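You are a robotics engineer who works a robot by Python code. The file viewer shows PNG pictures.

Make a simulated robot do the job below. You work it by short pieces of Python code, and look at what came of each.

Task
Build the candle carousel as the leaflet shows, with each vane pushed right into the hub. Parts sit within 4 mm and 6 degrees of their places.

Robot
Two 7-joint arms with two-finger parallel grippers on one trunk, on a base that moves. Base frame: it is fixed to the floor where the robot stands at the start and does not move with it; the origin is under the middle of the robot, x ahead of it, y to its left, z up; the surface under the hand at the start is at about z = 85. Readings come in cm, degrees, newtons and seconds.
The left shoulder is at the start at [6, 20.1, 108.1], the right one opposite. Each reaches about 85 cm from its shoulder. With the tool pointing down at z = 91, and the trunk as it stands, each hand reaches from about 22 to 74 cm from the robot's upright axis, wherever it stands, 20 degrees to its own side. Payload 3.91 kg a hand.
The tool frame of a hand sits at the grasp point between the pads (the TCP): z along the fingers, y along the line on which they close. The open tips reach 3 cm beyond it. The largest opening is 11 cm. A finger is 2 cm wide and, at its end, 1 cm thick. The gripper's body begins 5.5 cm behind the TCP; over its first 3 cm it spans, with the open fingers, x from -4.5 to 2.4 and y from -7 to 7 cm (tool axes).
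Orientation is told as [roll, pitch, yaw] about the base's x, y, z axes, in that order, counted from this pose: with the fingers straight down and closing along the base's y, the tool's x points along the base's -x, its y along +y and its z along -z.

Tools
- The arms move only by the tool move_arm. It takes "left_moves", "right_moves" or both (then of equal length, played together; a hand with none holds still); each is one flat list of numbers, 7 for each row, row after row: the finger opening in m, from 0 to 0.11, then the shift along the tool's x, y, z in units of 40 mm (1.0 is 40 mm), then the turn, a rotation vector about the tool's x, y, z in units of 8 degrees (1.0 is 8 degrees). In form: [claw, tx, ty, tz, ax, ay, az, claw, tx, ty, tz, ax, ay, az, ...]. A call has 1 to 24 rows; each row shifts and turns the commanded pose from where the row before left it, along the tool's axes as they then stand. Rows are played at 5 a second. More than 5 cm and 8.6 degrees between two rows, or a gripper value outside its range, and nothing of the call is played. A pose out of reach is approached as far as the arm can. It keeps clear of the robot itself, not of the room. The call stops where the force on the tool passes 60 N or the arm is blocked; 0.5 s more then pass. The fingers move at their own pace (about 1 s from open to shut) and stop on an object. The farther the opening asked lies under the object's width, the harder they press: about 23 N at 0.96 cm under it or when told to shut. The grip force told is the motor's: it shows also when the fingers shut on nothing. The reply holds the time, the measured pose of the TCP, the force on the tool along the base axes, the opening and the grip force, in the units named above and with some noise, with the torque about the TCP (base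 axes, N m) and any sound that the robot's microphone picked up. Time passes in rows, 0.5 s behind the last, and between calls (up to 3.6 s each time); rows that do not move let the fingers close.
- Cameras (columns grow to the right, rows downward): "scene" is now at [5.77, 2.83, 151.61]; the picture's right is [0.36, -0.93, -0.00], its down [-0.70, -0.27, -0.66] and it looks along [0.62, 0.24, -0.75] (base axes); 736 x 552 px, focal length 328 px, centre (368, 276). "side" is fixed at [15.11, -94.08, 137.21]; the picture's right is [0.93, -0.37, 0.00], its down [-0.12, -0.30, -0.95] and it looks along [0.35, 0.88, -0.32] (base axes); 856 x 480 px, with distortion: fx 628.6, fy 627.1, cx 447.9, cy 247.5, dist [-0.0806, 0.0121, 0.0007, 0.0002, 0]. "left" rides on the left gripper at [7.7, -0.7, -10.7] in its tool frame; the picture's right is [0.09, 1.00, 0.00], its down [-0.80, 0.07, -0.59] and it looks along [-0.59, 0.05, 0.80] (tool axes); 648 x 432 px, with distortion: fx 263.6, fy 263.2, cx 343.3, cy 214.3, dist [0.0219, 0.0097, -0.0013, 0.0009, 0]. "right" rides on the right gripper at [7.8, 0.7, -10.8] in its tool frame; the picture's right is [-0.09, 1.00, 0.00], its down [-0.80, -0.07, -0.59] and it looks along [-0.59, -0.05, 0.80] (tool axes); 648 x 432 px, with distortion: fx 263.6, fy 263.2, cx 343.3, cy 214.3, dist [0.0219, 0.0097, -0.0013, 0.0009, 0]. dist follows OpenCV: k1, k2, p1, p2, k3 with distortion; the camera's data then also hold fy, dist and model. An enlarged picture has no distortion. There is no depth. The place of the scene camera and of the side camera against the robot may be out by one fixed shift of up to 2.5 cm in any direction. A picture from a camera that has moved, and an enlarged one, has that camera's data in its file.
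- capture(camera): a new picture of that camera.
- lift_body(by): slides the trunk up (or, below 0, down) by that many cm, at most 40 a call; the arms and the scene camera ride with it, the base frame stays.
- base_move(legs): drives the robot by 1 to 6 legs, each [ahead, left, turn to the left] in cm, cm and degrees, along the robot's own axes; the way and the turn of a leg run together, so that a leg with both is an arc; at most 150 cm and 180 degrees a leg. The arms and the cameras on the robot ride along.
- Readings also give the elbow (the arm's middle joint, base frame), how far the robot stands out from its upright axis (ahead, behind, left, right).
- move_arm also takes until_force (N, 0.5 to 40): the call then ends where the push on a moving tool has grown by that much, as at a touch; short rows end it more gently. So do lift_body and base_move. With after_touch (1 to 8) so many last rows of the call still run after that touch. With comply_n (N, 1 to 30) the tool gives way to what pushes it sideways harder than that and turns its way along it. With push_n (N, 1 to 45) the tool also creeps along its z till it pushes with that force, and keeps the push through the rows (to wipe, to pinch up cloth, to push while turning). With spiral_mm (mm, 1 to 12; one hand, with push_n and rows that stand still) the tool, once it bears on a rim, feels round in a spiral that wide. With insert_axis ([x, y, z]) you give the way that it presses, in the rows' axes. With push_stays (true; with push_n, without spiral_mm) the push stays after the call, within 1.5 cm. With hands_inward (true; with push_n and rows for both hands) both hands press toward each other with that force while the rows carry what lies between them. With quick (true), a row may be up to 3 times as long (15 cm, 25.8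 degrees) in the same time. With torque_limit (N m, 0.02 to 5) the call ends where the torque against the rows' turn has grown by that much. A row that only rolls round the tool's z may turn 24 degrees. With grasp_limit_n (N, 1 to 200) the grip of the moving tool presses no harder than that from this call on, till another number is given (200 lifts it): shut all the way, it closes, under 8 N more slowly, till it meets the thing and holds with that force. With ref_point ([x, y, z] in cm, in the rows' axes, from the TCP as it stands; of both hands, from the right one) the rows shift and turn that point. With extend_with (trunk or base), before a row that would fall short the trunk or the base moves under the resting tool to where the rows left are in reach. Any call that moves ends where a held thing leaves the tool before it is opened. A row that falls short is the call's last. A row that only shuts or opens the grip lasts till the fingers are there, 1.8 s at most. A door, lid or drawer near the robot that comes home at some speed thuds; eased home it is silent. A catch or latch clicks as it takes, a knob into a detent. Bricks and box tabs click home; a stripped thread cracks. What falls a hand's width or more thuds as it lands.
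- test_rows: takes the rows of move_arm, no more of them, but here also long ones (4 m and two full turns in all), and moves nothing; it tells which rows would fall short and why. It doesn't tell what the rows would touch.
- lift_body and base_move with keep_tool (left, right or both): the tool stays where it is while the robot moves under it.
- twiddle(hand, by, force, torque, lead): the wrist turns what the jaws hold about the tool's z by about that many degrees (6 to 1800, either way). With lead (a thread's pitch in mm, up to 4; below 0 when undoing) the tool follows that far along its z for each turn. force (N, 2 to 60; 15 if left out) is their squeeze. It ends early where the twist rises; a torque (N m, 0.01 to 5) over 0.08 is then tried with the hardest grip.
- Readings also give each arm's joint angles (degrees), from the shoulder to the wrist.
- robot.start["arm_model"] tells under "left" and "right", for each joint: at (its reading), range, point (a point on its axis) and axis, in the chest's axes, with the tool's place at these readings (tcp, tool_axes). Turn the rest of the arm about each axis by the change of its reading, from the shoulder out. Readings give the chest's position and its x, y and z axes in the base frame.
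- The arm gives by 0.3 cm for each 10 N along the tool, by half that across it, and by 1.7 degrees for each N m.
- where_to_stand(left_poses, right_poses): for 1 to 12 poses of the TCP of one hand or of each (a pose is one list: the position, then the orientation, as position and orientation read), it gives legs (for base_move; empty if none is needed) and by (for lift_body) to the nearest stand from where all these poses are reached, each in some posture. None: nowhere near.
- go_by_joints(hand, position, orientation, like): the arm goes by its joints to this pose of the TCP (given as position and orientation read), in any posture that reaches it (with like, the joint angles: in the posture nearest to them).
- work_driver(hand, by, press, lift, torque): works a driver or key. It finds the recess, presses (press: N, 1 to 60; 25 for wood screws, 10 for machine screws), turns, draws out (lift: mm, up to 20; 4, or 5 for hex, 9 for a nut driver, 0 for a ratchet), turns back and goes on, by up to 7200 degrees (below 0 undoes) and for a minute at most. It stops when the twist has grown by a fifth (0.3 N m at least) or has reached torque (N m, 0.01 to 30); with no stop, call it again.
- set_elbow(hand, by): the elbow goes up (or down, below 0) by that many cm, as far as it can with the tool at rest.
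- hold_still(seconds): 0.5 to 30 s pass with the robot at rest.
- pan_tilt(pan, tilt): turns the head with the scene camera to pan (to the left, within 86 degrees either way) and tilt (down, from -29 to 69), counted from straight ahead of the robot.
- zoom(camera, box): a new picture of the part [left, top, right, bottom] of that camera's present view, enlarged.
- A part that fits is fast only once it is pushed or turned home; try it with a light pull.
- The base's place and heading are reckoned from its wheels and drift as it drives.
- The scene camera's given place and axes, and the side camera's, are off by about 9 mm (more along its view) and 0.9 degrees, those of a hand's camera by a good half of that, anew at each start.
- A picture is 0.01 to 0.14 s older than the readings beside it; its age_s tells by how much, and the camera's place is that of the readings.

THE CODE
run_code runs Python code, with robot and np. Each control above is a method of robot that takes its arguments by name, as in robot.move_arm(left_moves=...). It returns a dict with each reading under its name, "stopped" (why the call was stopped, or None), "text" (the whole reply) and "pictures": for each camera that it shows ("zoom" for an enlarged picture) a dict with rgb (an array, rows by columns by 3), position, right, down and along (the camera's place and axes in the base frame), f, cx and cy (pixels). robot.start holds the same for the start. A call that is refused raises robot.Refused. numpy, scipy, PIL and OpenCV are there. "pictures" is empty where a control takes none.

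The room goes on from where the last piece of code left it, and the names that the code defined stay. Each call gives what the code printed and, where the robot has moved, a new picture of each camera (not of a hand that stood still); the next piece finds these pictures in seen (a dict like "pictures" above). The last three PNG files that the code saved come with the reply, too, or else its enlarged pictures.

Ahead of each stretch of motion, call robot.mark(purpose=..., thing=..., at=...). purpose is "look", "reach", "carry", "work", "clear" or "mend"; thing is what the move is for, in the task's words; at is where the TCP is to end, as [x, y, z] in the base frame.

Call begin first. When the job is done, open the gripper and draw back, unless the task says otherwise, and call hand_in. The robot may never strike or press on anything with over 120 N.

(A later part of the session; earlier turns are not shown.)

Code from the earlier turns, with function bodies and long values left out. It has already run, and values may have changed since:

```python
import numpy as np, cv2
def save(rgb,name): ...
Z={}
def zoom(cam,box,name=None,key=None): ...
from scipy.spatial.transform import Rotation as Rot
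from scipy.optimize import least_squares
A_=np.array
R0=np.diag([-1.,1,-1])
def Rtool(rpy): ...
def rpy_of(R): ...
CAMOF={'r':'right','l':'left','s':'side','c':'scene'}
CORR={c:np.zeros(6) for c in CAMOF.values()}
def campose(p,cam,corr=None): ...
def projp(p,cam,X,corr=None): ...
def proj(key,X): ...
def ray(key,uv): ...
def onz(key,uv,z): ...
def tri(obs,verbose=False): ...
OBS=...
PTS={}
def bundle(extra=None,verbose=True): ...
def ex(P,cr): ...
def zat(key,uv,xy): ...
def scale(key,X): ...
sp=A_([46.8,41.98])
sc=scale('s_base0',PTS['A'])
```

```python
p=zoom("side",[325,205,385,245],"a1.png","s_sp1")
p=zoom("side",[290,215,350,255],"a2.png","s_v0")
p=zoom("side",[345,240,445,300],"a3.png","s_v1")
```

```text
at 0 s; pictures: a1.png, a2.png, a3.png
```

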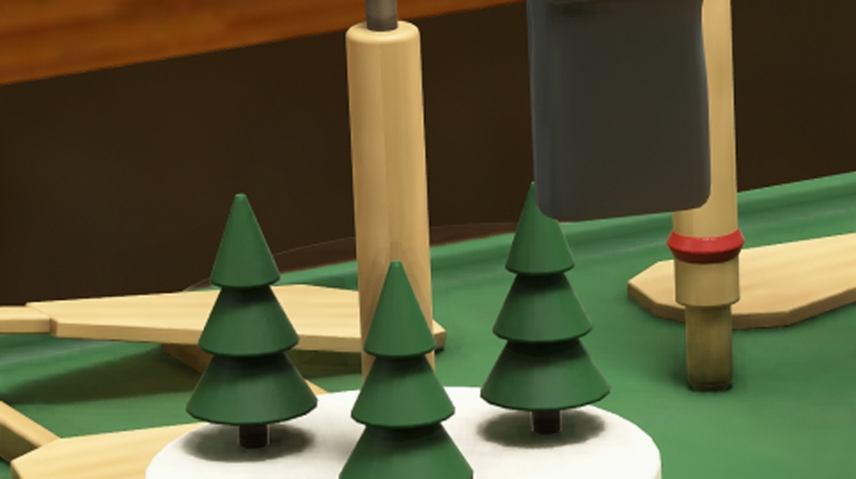

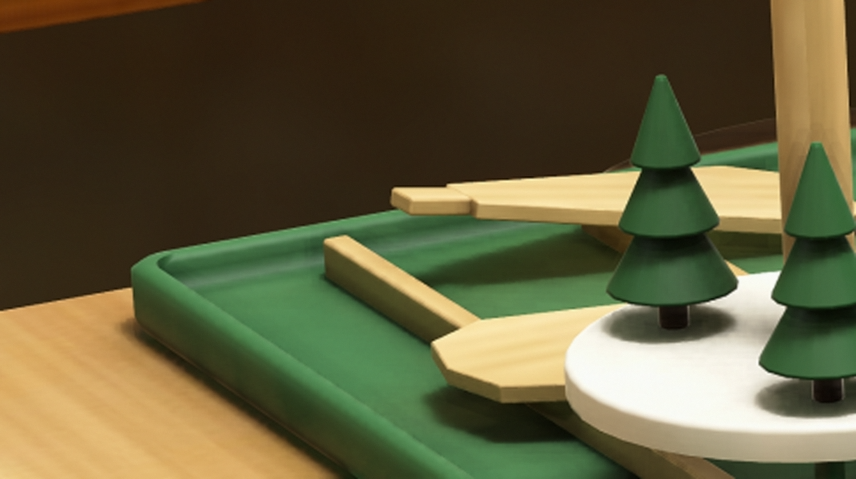

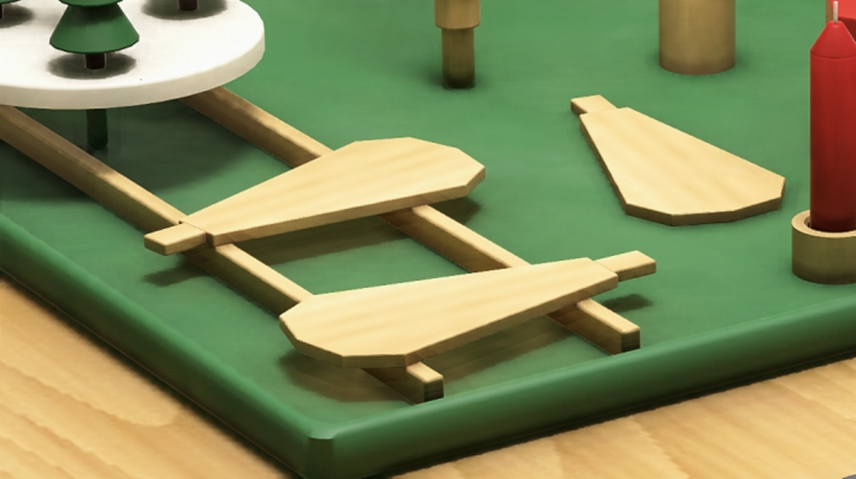

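```python
for c,k in (('scene','c0'),('side','s0'),('left','l0'),('right','r0')): Z[k]=robot.start['pictures'][c]
print('table',onz('c0',(147,345),84.8),onz('c0',(675,418),84.8),onz('s0',(245,250),84.8),onz('s0',(804,359),84.8),onz('r0',(88,178),84.8))
print('leaflet bl',onz('c0',(391,251),85.3),onz('s0',(487,278),85.3),'br',onz('s0',(641,353),85.3))
tri({'c0':(400,137),'s0':(543,153)},True)
print('tray',[onz('c0',uv,86.3) for uv in [(186,301),(367,320),(384,231)]], onz('s_fr0',(468,294),86.3))
print('robot base front',onz('c0',(330,461),30),onz('c0',(330,461),40), onz('s0',(245,380),30))
print('feet',onz('s_fr1',(50,205),85.55),onz('s_fr1',(294,366),85.55),onz('s_fr1',(610,205),85.55),onz('c_sp0',(383,140),85.55),onz('c_sp0',(633,181),85.55))
# vanes
p=zoom("scene",[296,262,376,322],"a1.png","c_v12")
p=zoom("scene",[190,250,270,310],"a2.png","c_v34")
p=zoom("left",[245,145,365,240],"a3.png","l_v12")
```

```text
table [24.07 61.91 84.8 ] [ 47.04 -44.62  84.8 ] [23.7  60.47 84.8 ] [104.13 -32.93  84.8 ] [ 47.09 -44.5   84.8 ]
leaflet bl [71.06 19.67 85.3 ] [70.63 19.6  85.3 ] br [ 79.53 -21.02  85.3 ]
[ 85.13  23.   111.05] [0.013, 0.013]
tray [array([36.41, 60.88, 86.3 ]), array([46.55, 17.52, 86.3 ]), array([77.34, 23.92, 86.3 ])] [68.13 68.71 86.3 ]
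robot base front [26.08 23.47 30.  ] [24.51 21.64 40.  ] [21.05 94.13 30.  ]
feet [56.84 55.84 85.55] [58.41 43.56 85.55] [68.09 51.3  85.55] [56.84 55.78 85.55] [58.47 43.73 85.55]
at 0 s; pictures: a1.png, a2.png, a3.png
```

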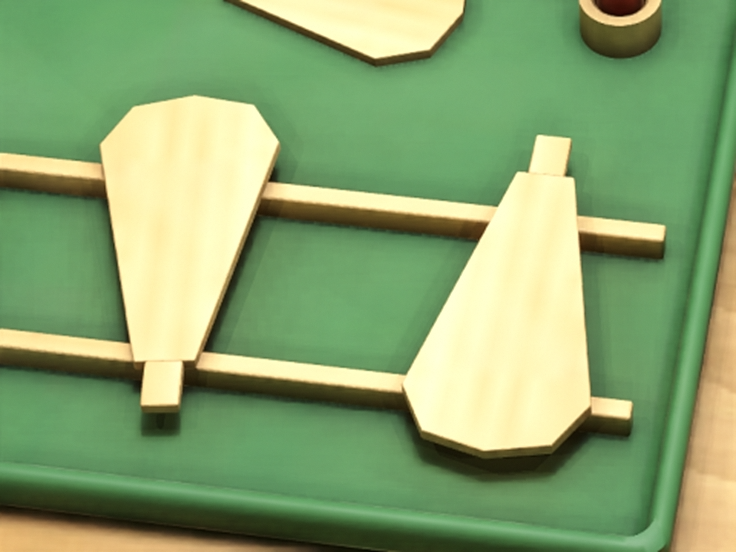

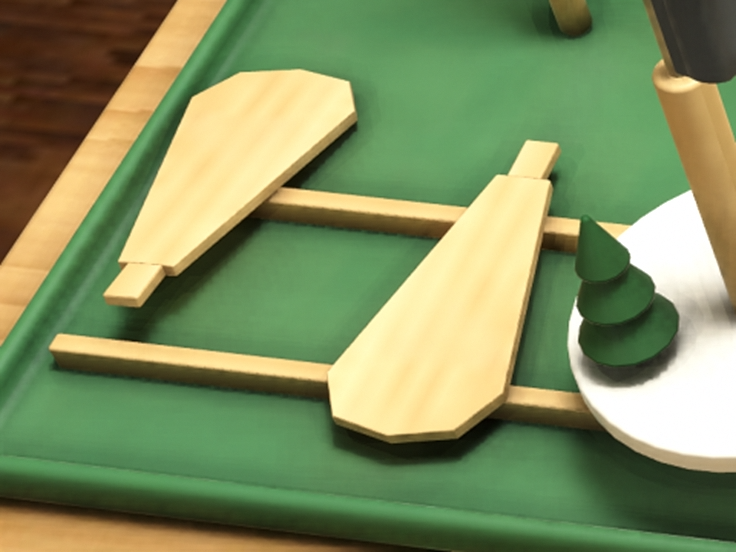

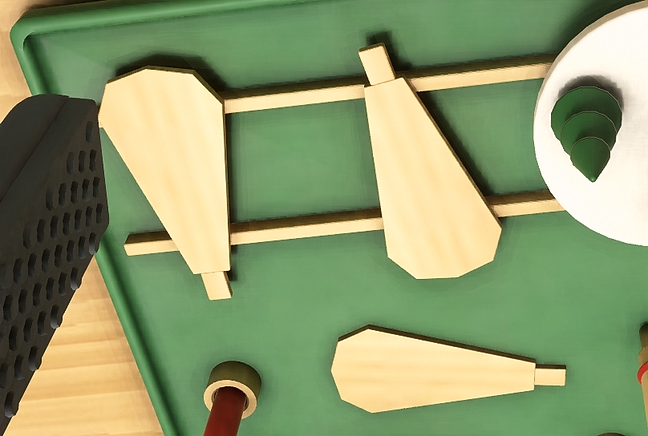

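```python
V1o={'tr':{'c_v12':(571,137),'l_v12':(208,299),'s_v1':(655,262)},
'tl':{'c_v12':(537,135),'l_v12':(231,296),'s_v1':(636,251)},
'sr':{'c_v12':(574,178),'l_v12':(194,274),'s_v1':(617,274)},
'sl':{'c_v12':(517,173),'l_v12':(229,269),'s_v1':(587,258)},
'wr':{'c_v12':(591,405),'l_v12':(99,120),'s_v1':(404,356)},
'wl':{'c_v12':(403,385),'l_v12':(223,103),'s_v1':(313,296)},
'cr':{'c_v12':(553,446),'l_v12':(106,84),'s_v1':(343,356)},
'cl':{'c_v12':(420,431),'l_v12':(193,73),'s_v1':(279,317)},
'tip':{'c_v12':(485,451),'l_v12':(146,67),'s_v1':(298,342)}}
P={}
for n,o in V1o.items(): print(n,end=' '); P[n]=tri(o,True)
o=(P['sr']+P['sl'])/2; u=P['tip']-o; u/=np.linalg.norm(u); v=np.cross([0,0,1],u)
for n in P: print(n,((P[n]-o)@u).round(2),((P[n]-o)@v).round(2))
print('thick',12.5*scale('s_v1',P['wr'])/0.95)
# hub
H={'a':{'s_hub1':(250,151),'c_hub1':(226,281)},'c':{'s_hub1':(414,226),'c_hub1':(501,307)},'d':{'s_hub1':(550,197),'c_hub1':(528,200)},'e':{'s_hub1':(533,146),'c_hub1':(408,139)},
'cb':{'s_hub1':(413,343),'c_hub1':(505,397)},'db':{'s_hub1':(548,312),'c_hub1':(532,292)},
's1':{'s_hub1':(310,274),'c_hub1':(402,382)},'s2':{'s_hub1':(353,250),'c_hub1':(442,349)},'s3':{'s_hub1':(364,268),'c_hub1':(453,360)},'s4':{'s_hub1':(322,294),'c_hub1':(413,394)}}
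HP={}
for n,o in H.items():
    print(n,end=' '); HP[n]=X=tri(o,True); d=X-PTS['Ht']; print('    ',np.hypot(*d[:2]).round(2),np.degrees(np.arctan2(d[1],d[0])).round(1),d[2].round(2))
for a,b in (('s1','s2'),('s4','s3'),('s2','s3'),('s1','s4')):
    d=HP[b]-HP[a]; print(a,b,np.linalg.norm(d).round(2),np.degrees(np.arctan2(d[2],np.hypot(*d[:2]))).round(1))
```

```text
tr [57.75 24.21 86.73] [0.025, 0.017, 0.028]
tl [57.53 25.17 86.7 ] [0.011, 0.011, 0.009]
sr [56.46 23.65 86.73] [0.054, 0.047, 0.02]
sl [56.11 25.16 86.7 ] [0.038, 0.014, 0.024]
wr [49.51 20.39 86.65] [0.046, 0.067, 0.039]
wl [48.42 25.21 86.67] [0.054, 0.037, 0.066]
cr [47.97 20.82 86.69] [0.058, 0.037, 0.03]
cl [47.22 24.17 86.67] [0.033, 0.017, 0.017]
tip [47.21 22.38 86.62] [0.017, 0.03, 0.025]
tr -1.39 0.51
tl -1.39 -0.48
sr -0.01 0.77
sl 0.01 -0.77
wr 7.48 2.44
wl 7.5 -2.5
cr 8.9 1.69
cl 8.9 -1.74
tip 9.3 -0.0
thick 0.33837511486688354
a [67.37 35.76 90.08] [0.018, 0.018]
     3.2 131.7 -2.1
c [68.55 30.33 90.04] [0.013, 0.013]
     3.19 -107.3 -2.13
d [71.73 31.07 90.03] [0.002, 0.002]
     3.21 -45.9 -2.15
e [72.72 34.13 90.02] [0.025, 0.025]
     3.31 13.3 -2.16
cb [68.55 30.36 87.66] [0.035, 0.035]
     3.16 -107.6 -4.52
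db [71.69 31.06 87.66] [0.041, 0.041]
     3.18 -46.6 -4.52
s1 [67.09 31.92 88.78] [0.007, 0.007]
     2.82 -149.0 -3.4
s2 [67.69 31.27 89.38] [0.016, 0.016]
     2.77 -130.8 -2.8
s3 [67.84 31.12 89.03] [0.034, 0.034]
     2.8 -126.3 -3.15
s4 [67.26 31.78 88.38] [0.016, 0.016]
     2.75 -144.6 -3.8
s1 s2 1.07 33.8
s4 s3 1.1 36.2
s2 s3 0.41 -58.0
s1 s4 0.46 -60.6
at 0 s; pictures: none, as the robot has not moved
```

```python
AM=robot.start['arm_model']
def fk(hand,q):
    m=AM[hand]; T=np.eye(4); pts=[]
    for i in range(7):
        p=A_(m['point'][i]); a=A_(m['axis'][i]); a=a/np.linalg.norm(a)
        pts.append(T[:3,:3]@p+T[:3,3])
        R=Rot.from_rotvec(a*np.radians(q[i]-m['at'][i])).as_matrix()
        S=np.eye(4); S[:3,:3]=R; S[:3,3]=p-R@p; T=T@S
    return T[:3,:3]@A_(m['tcp'])+T[:3,3], T[:3,:3]@A_(m['tool_axes']).T, A_(pts)
def ik(hand,p,R,q0,chest,w=0.002):
    cp,cR=chest; pl=cR.T@(A_(p)-cp); Rl=cR.T@R
    rg=A_(AM[hand]['range']); q0=np.clip(q0,rg[:,0]+1,rg[:,1]-1)
    def f(q):
        a,b,_=fk(hand,q)
        return np.concatenate([a-pl,np.degrees(Rot.from_matrix(b@Rl.T).as_rotvec())*.3,w*(q-q0)])
    s=least_squares(f,q0,bounds=(rg[:,0],rg[:,1]))
    return s.x,np.linalg.norm(s.fun[:6]),fk(hand,s.x)[2]@cR.T+cp
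def Rz(a): return Rot.from_euler('z',a,degrees=True).as_matrix()
def Ry(a): return Rot.from_euler('y',a,degrees=True).as_matrix()
def Rx(a): return Rot.from_euler('x',a,degrees=True).as_matrix()
def Rlean(yaw,lean): return Rz(yaw)@Ry(-lean)@R0   # hand leans back toward its camera side
print(Rlean(0,30)[:,2])
def Rins(yaw,pitch): return Rz(yaw)@Rx(-35)@Ry(-pitch)@R0
print(Rins(0,0)[:,2])
tests=[('left','spindle',[46.8,42,107],Rlean(0,0)),('left','sp over',[60.2,-.7,112],Rlean(0,0)),
('left','frame',[64,50.4,107],Rlean(7,0)),('left','frame up',[64,50.4,114],Rlean(7,0)),('left','frame over',[63.1,-.3,114.5],Rlean(7,0)),
('left','hub',[69.5,33.4,93],Rlean(0,0)),('left','hub over',[60.2,-.7,119],Rlean(0,0)),
('left','c3',[72,27,93],Rlean(12,28)),('left','C',[63.9,9,93],Rlean(-105,28)),('left','A',[50,-2,93],Rlean(7,28)),
('right','c1',[62,24.5,93],Rlean(20,28)),('right','c1 up',[62,24.5,98],Rlean(20,28)),('right','E',[66,-9,93],Rlean(110,28)),('right','hold',[60.2,-.7,114],Rlean(160,0)),('right','hold2',[60.2,-.7,114],Rlean(100,0)),
('left','ins',[50,4,111],Rins(-20,20)),('left','V1',[49,22.8,89],Rlean(12,20)),('left','V2',[55,31,89],Rlean(-168,20)),('left','V2b',[55,31,89],Rlean(-168,0)),('left','V4',[49,58,89],Rlean(-168,20)),('left','V5',[61,31,88.5],Rlean(95,20)),('left','V6',[58,61,88.5],Rlean(10,20))]
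for dx,dz in ((0,6),(6,6),(6,0)):
    print('---',dx,dz)
    chest=(A_([-.53+dx,-.67,108.35+dz]),A_(robot.start['chest axes']).T)
    for h,n,p,R in tests:
        q,e,pts=ik(h,p,R,A_(AM[h]['at']),chest); print(h,n,np.round(q),round(e,2),'elbow',np.round(pts[3]))
p=zoom("scene",[505,290,555,340],"a1.png")
p=zoom("side",[335,170,395,235],"a2.png")
p=zoom("right",[150,165,290,285],"a3.png")
```

```text
[ 0.5   0.   -0.87]
[ 0.   -0.57 -0.82]
--- 0 6
left spindle [ 18.  25.  -4.  84. -19.  64. -15.] 0.0 elbow [ 20.  35. 141.]
left sp over [-26.  61.  -0.  41. -18.  87.  28.] 0.0 elbow [ 33.  14. 134.]
left frame [ 22.  69.  -1.   2. -18.  98. -20.] 1.15 elbow [ 35.  36. 121.]
left frame up [ 20.  63.  -1.   2. -19. 101. -20.] 2.3 elbow [ 34.  35. 125.]
left frame over [-25.  69.  -1.  19. -17. 100.  30.] 0.01 elbow [ 35.  12. 130.]
left hub [ 11.  82.  -1.   9. -19.  85. -10.] 0.02 elbow [ 39.  28. 116.]
left hub over [-28.  62.  -0.  26. -18. 101.  25.] 0.0 elbow [ 33.  12. 134.]
left c3 [  0.  64. -12.  58. -23.  30.  21.] 0.0 elbow [ 36.  25. 128.]
left C [  8.  74.  24.  43. -17.  72. -97.] 0.0 elbow [ 38.  27. 121.]
left A [-60.  67. -39. 100.   1.  12.  45.] 0.0 elbow [ 22.  -1. 136.]
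right c1 [-41.  91.  -6.  31. -25.  46.  32.] 0.0 elbow [ 32.   1. 121.]
right c1 up [-42.  86.  -6.  31. -24.  51.  31.] 0.0 elbow [ 31.   0. 124.]
right E [   3.   81.   19.   26.  -12.   83. -104.] 0.01 elbow [ 39. -24. 118.]
right hold [ -20.   60.   16.   40.  -32.   92. -129.] 0.0 elbow [ 34. -17. 133.]
right hold2 [-22.  59.   9.  40. -26.  91. -71.] 0.0 elbow [ 33. -16. 134.]
left ins [  4.  31.  19.  97.  11.  42. -10.] 0.0 elbow [ 23.  31. 141.]
left V1 [-20.  51. -31. 112.  -2.   2.  14.] 0.0 elbow [ 31.  19. 137.]
left V2 [  23.   66.   21.   56.  -38.   81. -162.] 0.0 elbow [ 34.  36. 123.]
left V2b [  28.   56.   23.   79.  -50.   55. -150.] 0.0 elbow [ 31.  39. 128.]
left V4 [  58.   74.   71.   48.  -90.   97. -172.] 3.95 elbow [ 23.  49. 113.]
left V5 [ -9.  70. -32.  61. -13.  53. 100.] 0.0 elbow [ 37.  19. 127.]
left V6 [ 43.  62.   6.  44. -12.  45. -29.] 0.0 elbow [ 28.  45. 122.]
--- 6 6
left spindle [ 19.  17.  -7.  97. -19.  59. -17.] 0.0 elbow [ 21.  34. 143.]
left sp over [-28.  50.   1.  62. -18.  78.  34.] 0.0 elbow [ 35.  16. 139.]
left frame [ 24.  50.  -2.  37. -17.  84. -18.] 0.0 elbow [ 36.  37. 131.]
left frame up [ 22.  50.  -2.  25. -17.  97. -19.] 0.01 elbow [ 36.  37. 131.]
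left frame over [-28.  53.  -1.  50. -17.  86.  37.] 0.0 elbow [ 36.  15. 137.]
left hub [ 12.  62.  -2.  50. -20.  65.  -4.] 0.0 elbow [ 41.  31. 127.]
left hub over [-30.  48.   1.  53. -18.  90.  32.] 0.0 elbow [ 34.  16. 140.]
left c3 [ -5.  56. -19.  77. -20.  19.  22.] 0.0 elbow [ 40.  24. 133.]
left C [ 14.  65.  29.  66. -22.  61. -91.] 0.0 elbow [ 42.  32. 125.]
left A [-69.  66. -41. 111.  10.   8.  42.] 0.0 elbow [ 23.  -2. 137.]
right c1 [-47.  82.  -9.  53. -28.  37.  43.] 0.0 elbow [ 35.   1. 127.]
right c1 up [-47.  77.  -7.  53. -28.  41.  41.] 0.0 elbow [ 34.  -0. 129.]
right E [ 11.  69.  28.  56. -21.  68. -97.] 0.0 elbow [ 43. -30. 123.]
right hold [ -16.   49.   23.   62.  -34.   85. -119.] 0.0 elbow [ 37. -21. 137.]
right hold2 [-21.  48.  13.  62. -27.  83. -63.] 0.0 elbow [ 36. -19. 138.]
left ins [  4.  23.  19. 110.  15.  37. -13.] 0.0 elbow [ 25.  32. 143.]
left V1 [-21.  47. -32. 124.   5.  -7.   6.] 0.0 elbow [ 35.  20. 139.]
left V2 [  29.   58.   24.   75.  -41.   73. -156.] 0.0 elbow [ 37.  39. 126.]
left V2b [  32.   49.   24.   94.  -54.   48. -144.] 0.0 elbow [ 34.  40. 130.]
left V4 [  68.   73.   74.   59.  -90.   99. -172.] 2.67 elbow [ 24.  52. 113.]
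left V5 [-17.  65. -41.  79.  -5.  42.  96.] 0.0 elbow [ 41.  16. 130.]
left V6 [ 49.  53.   7.  61. -11.  36. -32.] 0.0 elbow [ 30.  46. 126.]
--- 6 0
left spindle [ 16.  12.  -6.  91. -18.  70. -17.] 0.0 elbow [ 19.  33. 138.]
left sp over [-30.  48.   1.  54. -18.  88.  33.] 0.0 elbow [ 34.  16. 134.]
left frame [ 22.  50.  -2.  27. -17.  94. -19.] 0.0 elbow [ 36.  37. 125.]
left frame up [ 20.  56.  -1.   2. -19. 112. -23.] 0.47 elbow [ 38.  36. 122.]
left frame over [-29.  54.  -1.  39. -17.  97.  35.] 0.0 elbow [ 36.  14. 131.]
left hub [ 10.  57.  -2.  49. -19.  71.  -5.] 0.0 elbow [ 40.  31. 124.]
left hub over [-32.  50.   1.  40. -18. 101.  31.] 0.0 elbow [ 34.  15. 133.]
left c3 [ -5.  49. -15.  77. -24.  27.  24.] 0.0 elbow [ 38.  26. 130.]
left C [ 12.  59.  29.  66. -19.  66. -90.] 0.0 elbow [ 40.  32. 122.]
left A [-71.  56. -42. 111.  -6.  17.  53.] 0.0 elbow [ 21.   2. 135.]
right c1 [-47.  76.  -7.  53. -28.  43.  41.] 0.0 elbow [ 34.  -0. 124.]
right c1 up [-48.  72.  -6.  51. -27.  48.  39.] 0.0 elbow [ 34.  -1. 126.]
right E [  9.  64.  28.  56. -18.  73. -96.] 0.0 elbow [ 42. -30. 121.]
right hold [ -20.   48.   21.   53.  -32.   94. -122.] 0.0 elbow [ 36. -20. 132.]
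right hold2 [-24.  47.  12.  53. -26.  92. -65.] 0.0 elbow [ 35. -19. 133.]
left ins [ -2.  17.  16. 104.  15.  47.  -7.] 0.0 elbow [ 22.  31. 139.]
left V1 [-31.  38. -40. 125.  -6.   4.  16.] 0.0 elbow [ 30.  19. 137.]
left V2 [  28.   52.   26.   76.  -38.   79. -157.] 0.0 elbow [ 35.  39. 123.]
left V2b [  31.   42.   27.   94.  -48.   54. -148.] 0.0 elbow [ 31.  40. 128.]
left V4 [  68.   70.   81.   59.  -90.  107. -172.] 2.65 elbow [ 24.  52. 109.]
left V5 [-18.  57. -38.  80. -12.  48.  98.] 0.0 elbow [ 39.  18. 128.]
left V6 [ 46.  47.   5.  62.  -9.  41. -32.] 0.0 elbow [ 29.  45. 124.]
at 0 s; pictures: a1.png, a2.png, a3.png
```

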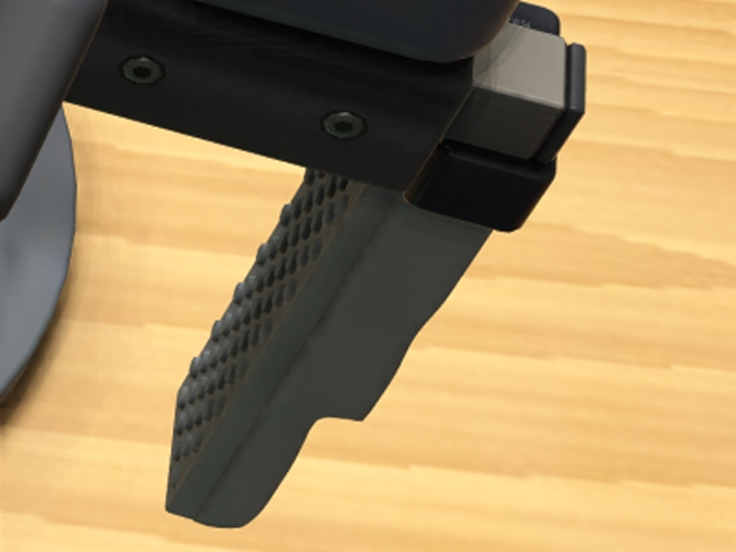

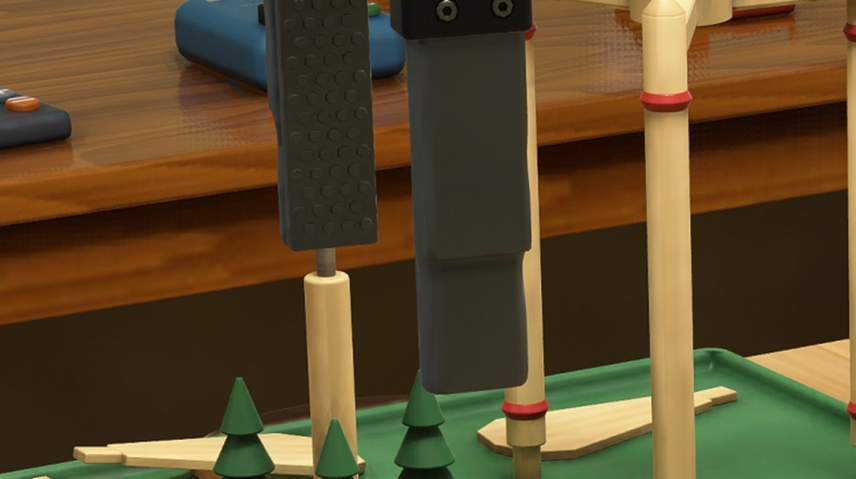

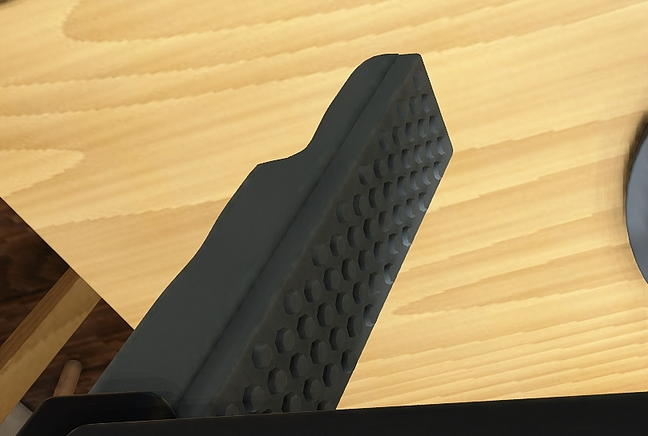

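```python
C,d=ray('s0',(245,380)); t=-(C[:2]@d[:2])/(d[:2]@d[:2]); print('closest',C+t*d)
for z in (10,20,30,40): print(z,onz('c0',(330,461),z),onz('c0',(450,497),z),'shelf',onz('c0',(255,440),z),onz('c0',(515,478),z))
print('leg feet',onz('c0',(520,489),0),onz('c0',(255,445),0))
L=[[64,50.4,114,0,0,7],[63.1,-.3,114.5,0,0,7],[60.2,-.7,119,0,0,0],[69.5,33.4,98,0,0,0]]
print(robot.where_to_stand(left_poses=L))
p=zoom("scene",[130,330,690,552],"a1.png")
p=zoom("side",[0,240,430,480],"a2.png")
p=zoom("right",[150,165,290,285],None,"r_f0")
p=zoom("right",[410,150,550,270],"a3.png","r_f1")
```

```text
closest [18.02 -0.58 82.61]
10 [29.22 27.12 10.  ] [ 33.9  -17.74  10.  ] shelf [25.48 58.1  10.  ] [ 48.07 -38.82  10.  ]
20 [27.65 25.29 20.  ] [ 32.   -16.35  20.  ] shelf [24.18 54.06 20.  ] [ 45.15 -35.93  20.  ]
30 [26.08 23.47 30.  ] [ 30.09 -14.97  30.  ] shelf [22.88 50.02 30.  ] [ 42.23 -33.03  30.  ]
40 [24.51 21.64 40.  ] [ 28.19 -13.58  40.  ] shelf [21.58 45.98 40.  ] [ 39.32 -30.14  40.  ]
leg feet [ 47.86 -43.79   0.  ] [25.12 61.04  0.  ]
{'stopped': None, 'text': 'legs: [[0.0, 15.0, 0.0], [0.0, 0.0, -60.0]]\nby: 0.0', 'legs': [[0.0, 15.0, 0.0], [0.0, 0.0, -60.0]], 'by': 0.0, 'pictures': {}}
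at 0 s; pictures: scene, side, a1.png, a2.png, a3.png
```

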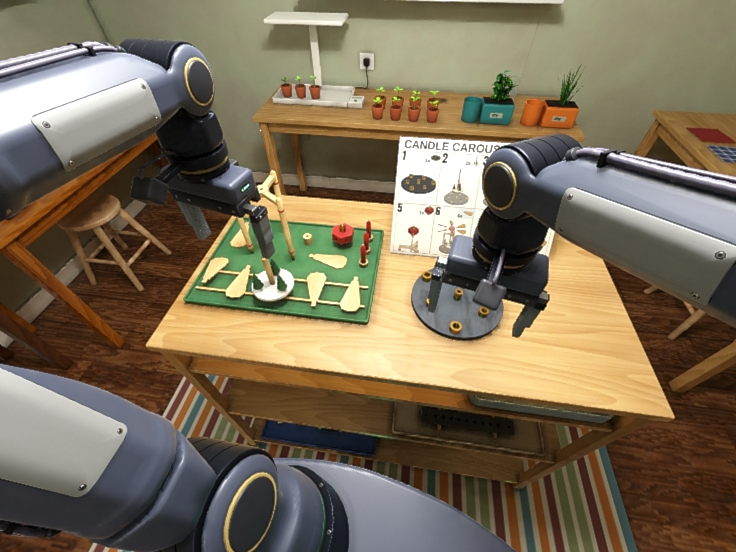

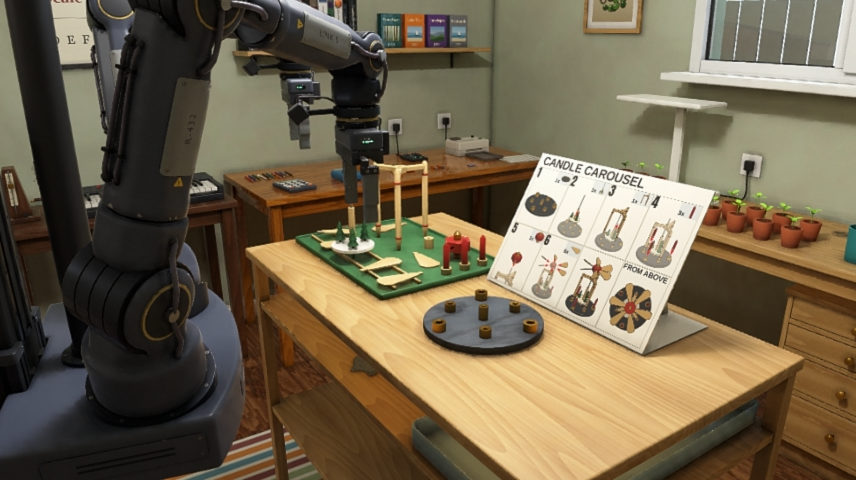

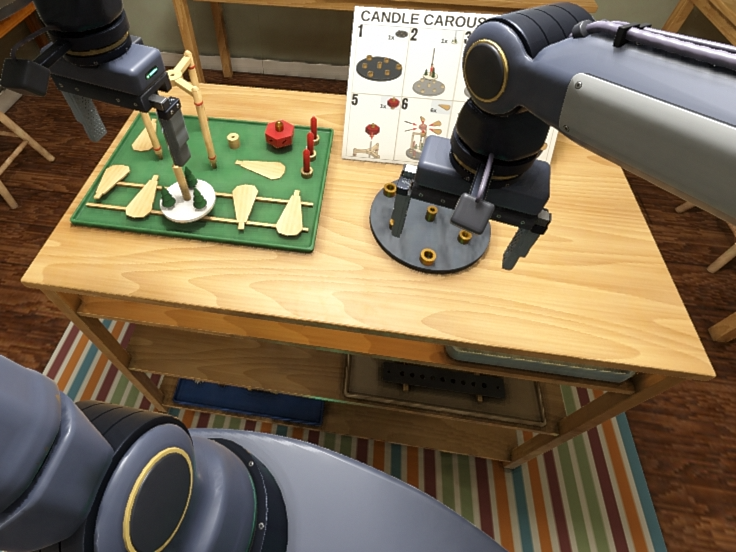

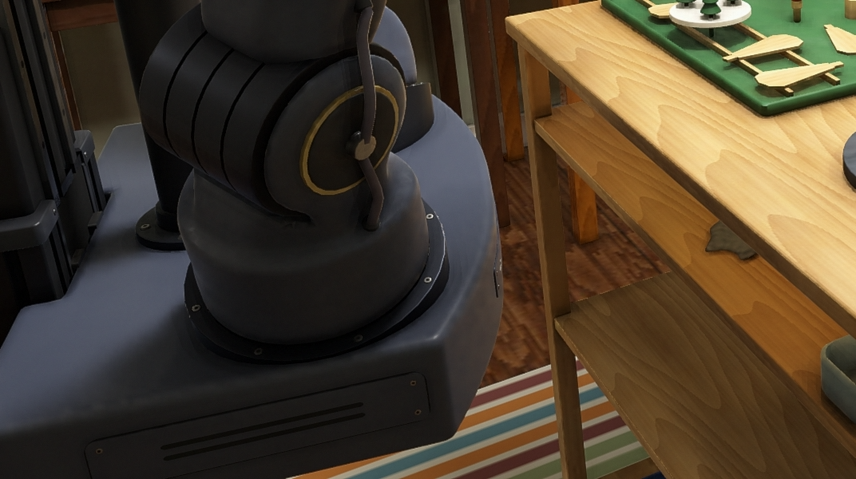

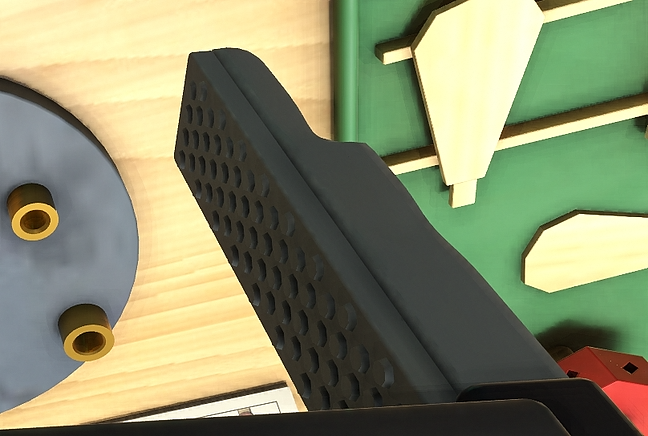

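```python
p=zoom("left",[130,0,450,120],"a1.png","l_b")
p=zoom("right",[130,0,500,150],"a2.png","r_b")
for z in (0,10,20,30): print(z,onz('l0',(285,2),z),onz('r0',(340,0),z),onz('r0',(450,0),z))
for L in ([[74,0,114,0,0,7]],[[76,20,114,0,0,7]],[[80,20,114,0,0,7]],[[84,20,114,0,0,7]],[[90,20,114,0,0,7]]):
    print(L,robot.where_to_stand(left_poses=L)['text'])
print(robot.where_to_stand(left_poses=[[74,20,114,0,0,7]],right_poses=[[74,-20,114,0,0,7]])['text'])
print(robot.where_to_stand(left_poses=[[71,20,114,0,0,7]],right_poses=[[71,-20,114,0,0,7]])['text'])
print(robot.where_to_stand(left_poses=[[78,20,114,0,0,7]],right_poses=[[78,-20,114,0,0,7]])['text'])
```

```text
0 [24.62 11.15  0.  ] [25.03 -2.51  0.  ] [28.94 36.61  0.  ]
10 [24.76 12.94 10.  ] [25.42 -2.46 10.  ] [29.02 33.47 10.  ]
20 [24.89 14.72 20.  ] [25.81 -2.42 20.  ] [29.09 30.34 20.  ]
30 [25.03 16.5  30.  ] [26.2  -2.38 30.  ] [29.16 27.21 30.  ]
[[74, 0, 114, 0, 0, 7]] legs: [[7.5, -7.5, 0.0], [0.0, 0.0, -60.0]]
by: 0.0
[[76, 20, 114, 0, 0, 7]] legs: [[7.5, -7.5, 0.0], [0.0, 0.0, -60.0]]
by: 0.0
[[80, 20, 114, 0, 0, 7]] legs: [[120.0, 37.5, 0.0], [0.0, 0.0, 60.0]]
by: 0.0
[[84, 20, 114, 0, 0, 7]] legs: [[120.0, 37.5, 0.0], [0.0, 0.0, 60.0]]
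by: 0.0
[[90, 20, 114, 0, 0, 7]] legs: [[120.0, 37.5, 0.0], [0.0, 0.0, 30.0]]
by: 0.0
legs: None
by: None
legs: None
by: None
legs: None
by: None
at 0 s; pictures: scene, side, a1.png, a2.png
```

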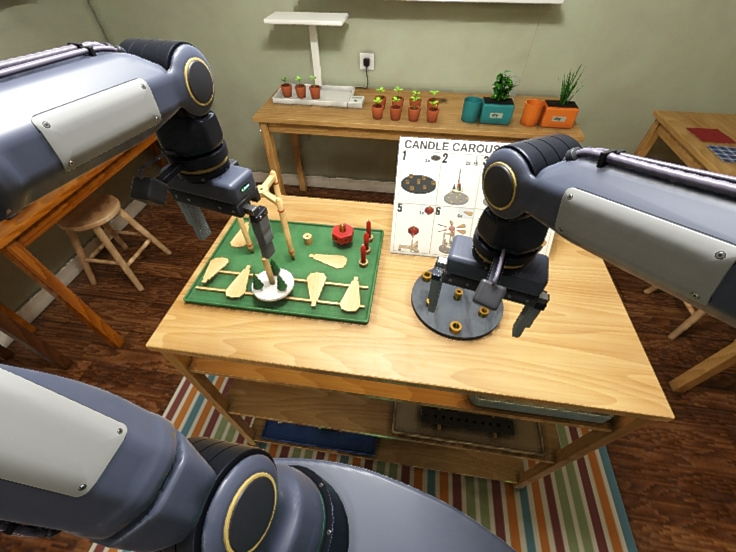

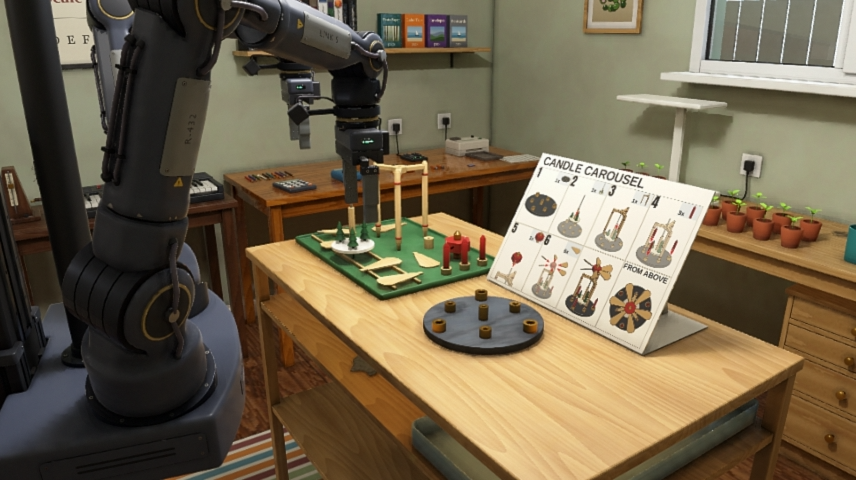

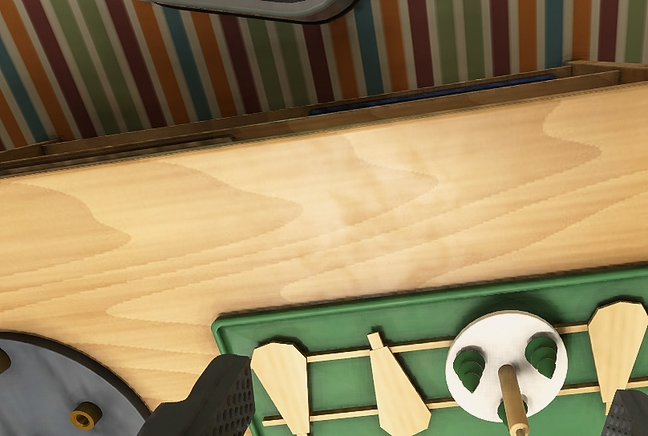

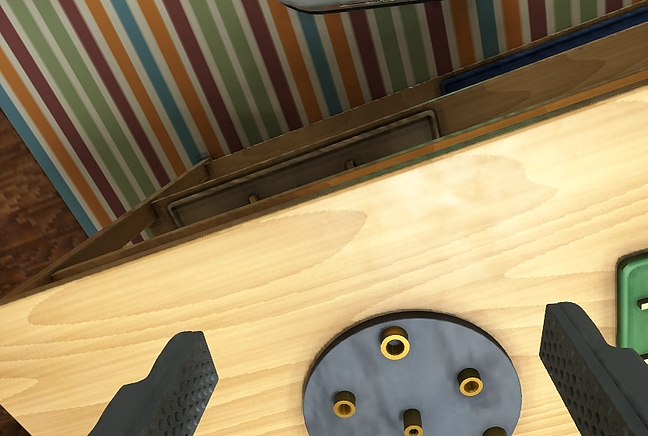

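```python
n=A_([np.cos(np.radians(12.4)),np.sin(np.radians(12.4)),0])
for z in (10,20,30):
    pts=[onz('l_b',uv,z) for uv in [(155,3),(250,17),(310,25),(335,20),(355,4)]]+[onz('r_b',uv,z) for uv in [(285,3),(310,14),(380,9),(430,2)]]
    print(z,[ (np.round(p[:2],1).tolist(),round(p@n,1)) for p in pts])
print('table edge',onz('l_b',(324,133),84.8)@n,onz('r_b',(324,195),84.8)@n)
for z in (0,10,20,30,45): print(z,'shelf edge',onz('l_b',(324,108),z)@n,onz('r_b',(324,126),z)@n, onz('c0',(255,440),z)@n)
```

```text
10 [([24.1, -13.5], np.float64(20.7)), ([24.5, 2.4], np.float64(24.5)), ([24.7, 12.6], np.float64(26.8)), ([23.6, 16.8], np.float64(26.7)), ([21.2, 20.2], np.float64(25.0)), ([21.8, -17.3], np.float64(17.6)), ([23.8, -13.0], np.float64(20.5)), ([24.3, 0.2], np.float64(23.7)), ([24.1, 9.5], np.float64(25.6))]
20 [([24.3, -9.5], np.float64(21.7)), ([24.7, 5.0], np.float64(25.2)), ([24.8, 14.4], np.float64(27.3)), ([23.8, 18.3], np.float64(27.2)), ([21.6, 21.4], np.float64(25.7)), ([22.5, -16.0], np.float64(18.6)), ([24.3, -12.0], np.float64(21.2)), ([24.7, -0.0], np.float64(24.2)), ([24.6, 8.5], np.float64(25.8))]
30 [([24.5, -5.5], np.float64(22.8)), ([24.8, 7.7], np.float64(25.9)), ([25.0, 16.2], np.float64(27.9)), ([24.1, 19.8], np.float64(27.8)), ([22.1, 22.6], np.float64(26.4)), ([23.2, -14.6], np.float64(19.5)), ([24.9, -11.0], np.float64(21.9)), ([25.2, -0.2], np.float64(24.6)), ([25.1, 7.5], np.float64(26.1))]
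table edge 36.701398918965616 36.39493621934837
0 shelf edge 39.38953270632623 39.32809561120856 39.50386570050894
10 shelf edge 38.90107862135593 38.466101263046376 37.3642971020299
20 shelf edge 38.41262453638563 37.604106914884206 35.22472850355086
30 shelf edge 37.924170451415335 36.74211256672203 33.085159905071826
45 shelf edge 37.191489323959885 35.449121044478765 29.875807007353263
at 0 s; pictures: none, as the robot has not moved
```

```python
from scipy.spatial.transform import Slerp
ST={'last':robot.start}
def upd(r,show=True,hands=('left','right')):
    ST['last']=r
    if show:
        s='t %.1f stopped %s'%(r['t'],r['stopped'])
        for h in hands: s+='\n %s p %s o %s F %s M %s w %.2f g %.1f q %s'%(h,A_(r[h+'_position']),A_(r[h+'_orientation']),A_(r[h+'_force']),A_(r[h+'_moment']),r[h+'_grip_width'],r[h+'_grasp_force'],np.round(r[h+'_joint angles']))
        keys=set(r.keys()); 
        for line in r['text'].split('\n'):
            k=line.split(':')[0]
            if not (k in robot.start.keys()): s+='\n  * '+line
        s+='\n chest %s'%A_(r['chest position'])
        print(s)
    return r
def pose(h): r=ST['last']; return A_(r[h+'_position'],float),Rtool(r[h+'_orientation'])
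def chest(): r=ST['last']; return A_(r['chest position']),A_(r['chest axes']).T
def dense(wps,blend=3.,N=400):
    # wps: list of (p,R); corners rounded
    P=A_([w[0] for w in wps],float); Rs=Rot.from_matrix([w[1] for w in wps])
    seg=np.maximum(np.linalg.norm(np.diff(P,axis=0),axis=1),np.degrees((Rs[:-1].inv()*Rs[1:]).magnitude())*0.5)+1e-6
    s=np.concatenate([[0],np.cumsum(seg)]); u=np.linspace(0,s[-1],N)
    sl=Slerp(s,Rs)
    def at(x):
        x=np.clip(x,0,s[-1]); return np.stack([np.interp(x,s,P[:,i]) for i in range(3)],-1),sl(x)
    outP=[];outR=[]
    for x in u:
        b=min(blend,x,s[-1]-x); p,R=at(x+b*np.linspace(-1,1,9))
        outP.append(p.mean(0)); outR.append(R.mean().as_matrix())
    return A_(outP),Rot.from_matrix(outR)
def plan(h,wps,v=4.0,w=8.0,blend=3.,n=None,start=None,ease=2.):
    p0,Rr=pose(h) if start is None else start
    P,Rs=dense([(p0,Rr)]+[(A_(a,float),b) for a,b in wps],blend)
    c=np.maximum(np.linalg.norm(np.diff(P,axis=0),axis=1)/v,np.degrees((Rs[:-1].inv()*Rs[1:]).magnitude())/w)+1e-9
    c=np.concatenate([[0],np.cumsum(c)])
    def prof(n):
        k=np.arange(n)+.5; wgt=np.minimum(1,np.minimum(k,n-k)/ease) if ease else np.ones(n); return wgt
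    if n is None:
        n=1
        while prof(n).sum()<c[-1]: n+=1
    wgt=prof(n); t=np.cumsum(wgt)/wgt.sum()*c[-1]; t=np.minimum(t,c[-1])
    Pn=np.stack([np.interp(t,c,P[:,i]) for i in range(3)],-1); Rn=Slerp(c,Rs)(t).as_matrix()
    return [(p0,Rr)]+list(zip(Pn,Rn))
def rows(pl,claw):
    n=len(pl)-1; cl=np.broadcast_to(claw,(n,)) if np.ndim(claw)==0 else claw
    out=[]
    for (a,Ra),(b,Rb),c in zip(pl[:-1],pl[1:],cl):
        out.append([float(c)/100]+list(Ra.T@(b-a)/4)+list(np.degrees(Rot.from_matrix(Ra.T@Rb).as_rotvec())/8))
    return out
CLAW={'left':11.,'right':11.}
def still(h,n,claw=None): return [[(CLAW[h] if claw is None else claw)/100,0,0,0,0,0,0] for _ in range(n)]
def flat(r): return [float(x) for row in r for x in row]
def play(left=None,right=None,show=True,**kw):
    n=max(len(left or []),len(right or []))
    if left: left=left+still('left',n-len(left),left[-1][0]*100)
    if right: right=right+still('right',n-len(right),right[-1][0]*100)
    k=int(np.ceil(n/24)); edges=np.round(np.linspace(0,n,k+1)).astype(int)
    for i,j in zip(edges[:-1],edges[1:]):
        a={}
        if left: a['left_moves']=flat(left[i:j]); CLAW['left']=left[j-1][0]*100
        if right: a['right_moves']=flat(right[i:j]); CLAW['right']=right[j-1][0]*100
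        r=robot.move_arm(**a,**kw); upd(r,show and (j==n or bool(r['stopped'])),[h for h,x in (('left',left),('right',right)) if x])
        if r['stopped']: break
    return r
def test(left=None,right=None):
    a={}
    n=max(len(left or []),len(right or []))
    if left: a['left_moves']=flat((left+still('left',n-len(left)))[:24])
    if right: a['right_moves']=flat((right+still('right',n-len(right)))[:24])
    print(n,'rows;',robot.test_rows(**a)['text'])
robot.mark(purpose="reach",thing="spindle with the trees",at=[40.4,34.8,123.6])
r=upd(robot.base_move(legs=[[6,0,0]])); print(r['robot x, y, heading'])
r=upd(robot.lift_body(by=6)); print(r['trunk travel left (down, up)'],r['chest axes'])
```

```text
t 1.6 stopped None
 left p [ 40.62  35.05 117.71] o [0.1 0.  0. ] F [-0.4  0.2 -0.6] M [-0.01  0.01 -0.01] w 10.99 g 0.1 q [  6.  -4.  -1.  95. -20.  86.  -7.]
 right p [ 43.58  -2.5  112.92] o [0.1 0.  0.1] F [-0.7 -0.2  0.5] M [-0.03  0.01 -0.01] w 10.98 g 0.0 q [-41.  22.  -4.  95. -15.  76.  43.]
 chest [  5.97  -0.05 108.37]
[6.53, -0.41, 0.1]
t 2.9 stopped None
 left p [ 40.68  35.02 124.  ] o [0.1 0.1 0. ] F [ 0.4  0.1 -0.2] M [ 0.01  0.   -0.03] w 10.99 g 0.0 q [  6.  -4.  -1.  94. -20.  87.  -6.]
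 right p [ 43.47  -2.46 119.01] o [0.1 0.  0.1] F [ 1.2 -0.3  0.1] M [-0.02  0.03  0.02] w 10.98 g 0.1 q [-41.  21.  -3.  95. -15.  77.  43.]
 chest [  6.05  -0.01 114.36]
[-58.5, 0.5] [[1.0, 0.0011, -0.0003], [-0.0011, 1.0, 0.0001], [0.0003, -0.0001, 1.0]]
at 3 s; pictures: scene, right, left, side
```

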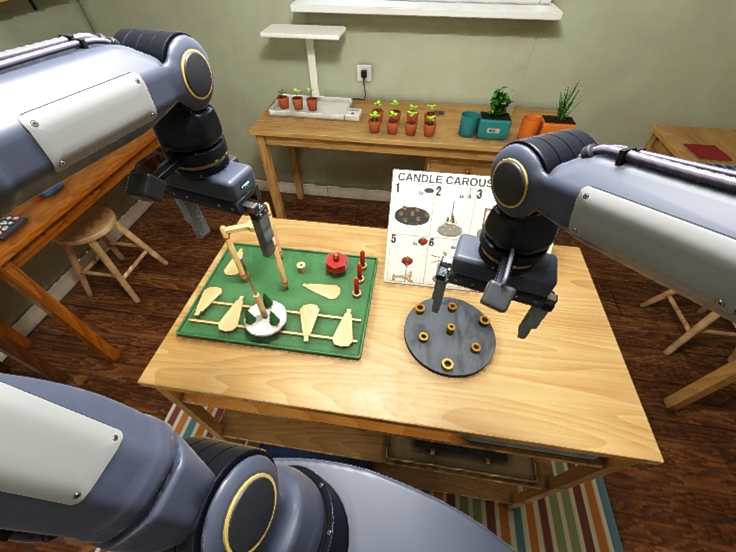

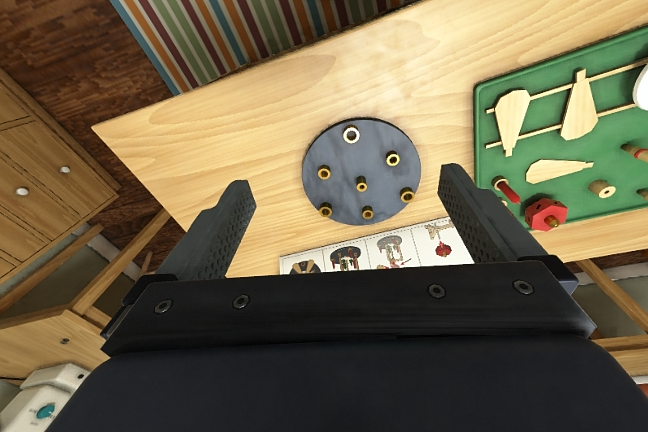

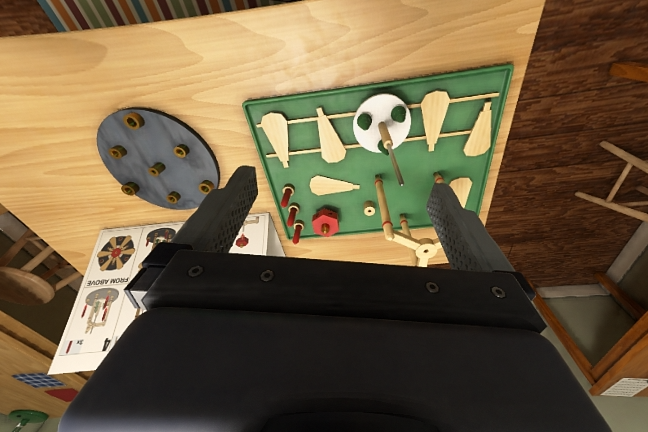

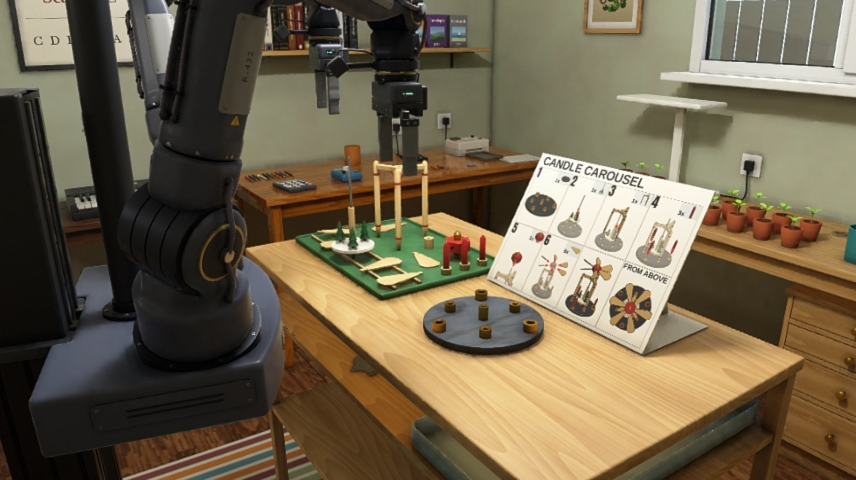

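```python
OLD=set(Z)
p=zoom("scene",[390,290,510,380],"a1.png","c_base1")
p=zoom("scene",[280,235,380,310],"a2.png","c_hub2")
p=zoom("scene",[190,200,330,340],"a3.png","c_sp2")
```

```text
at 3 s; pictures: a1.png, a2.png, a3.png
```

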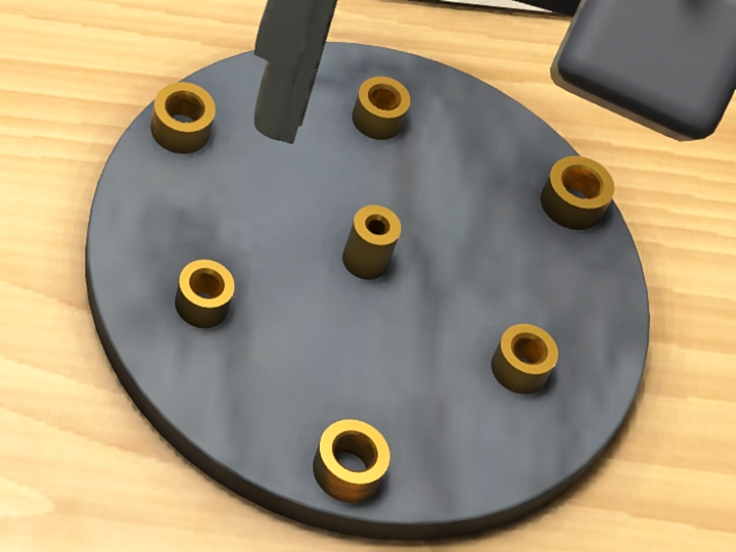

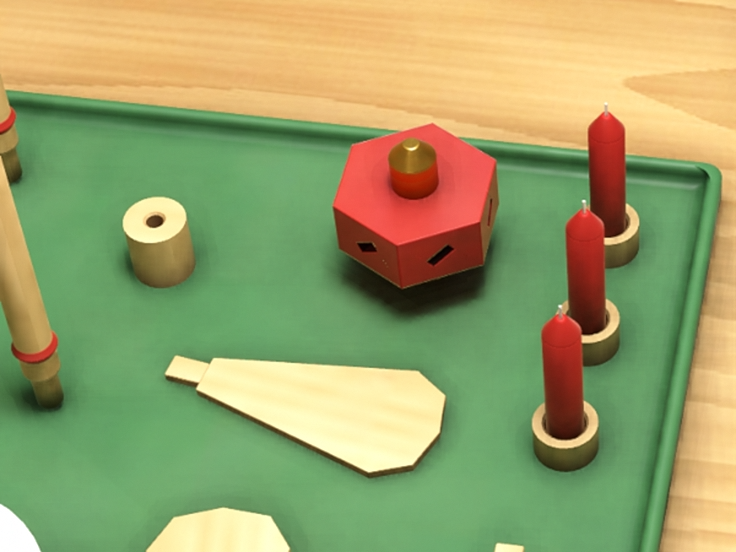

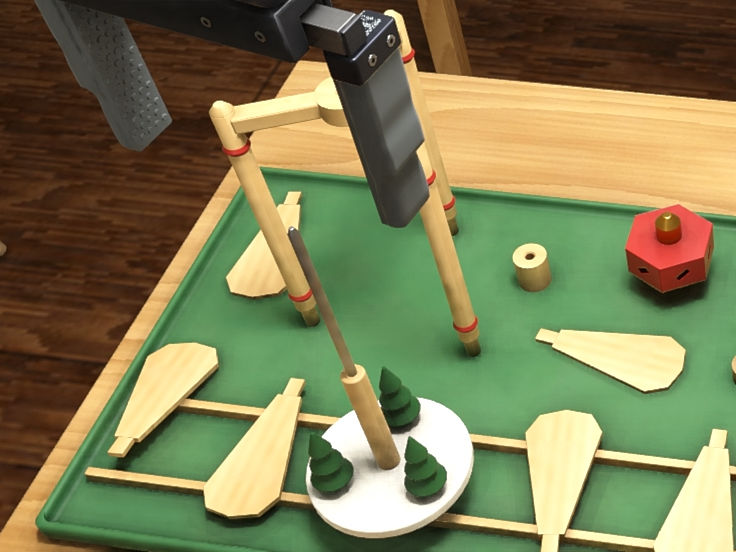

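```python
p=zoom("left",[340,90,470,275],"a1.png","l_sp2")
p=zoom("left",[85,100,265,220],"a2.png","l_base1")
p=zoom("right",[290,112,470,232],"a3.png","r_base1")
```

```text
at 3 s; pictures: a1.png, a2.png, a3.png
```

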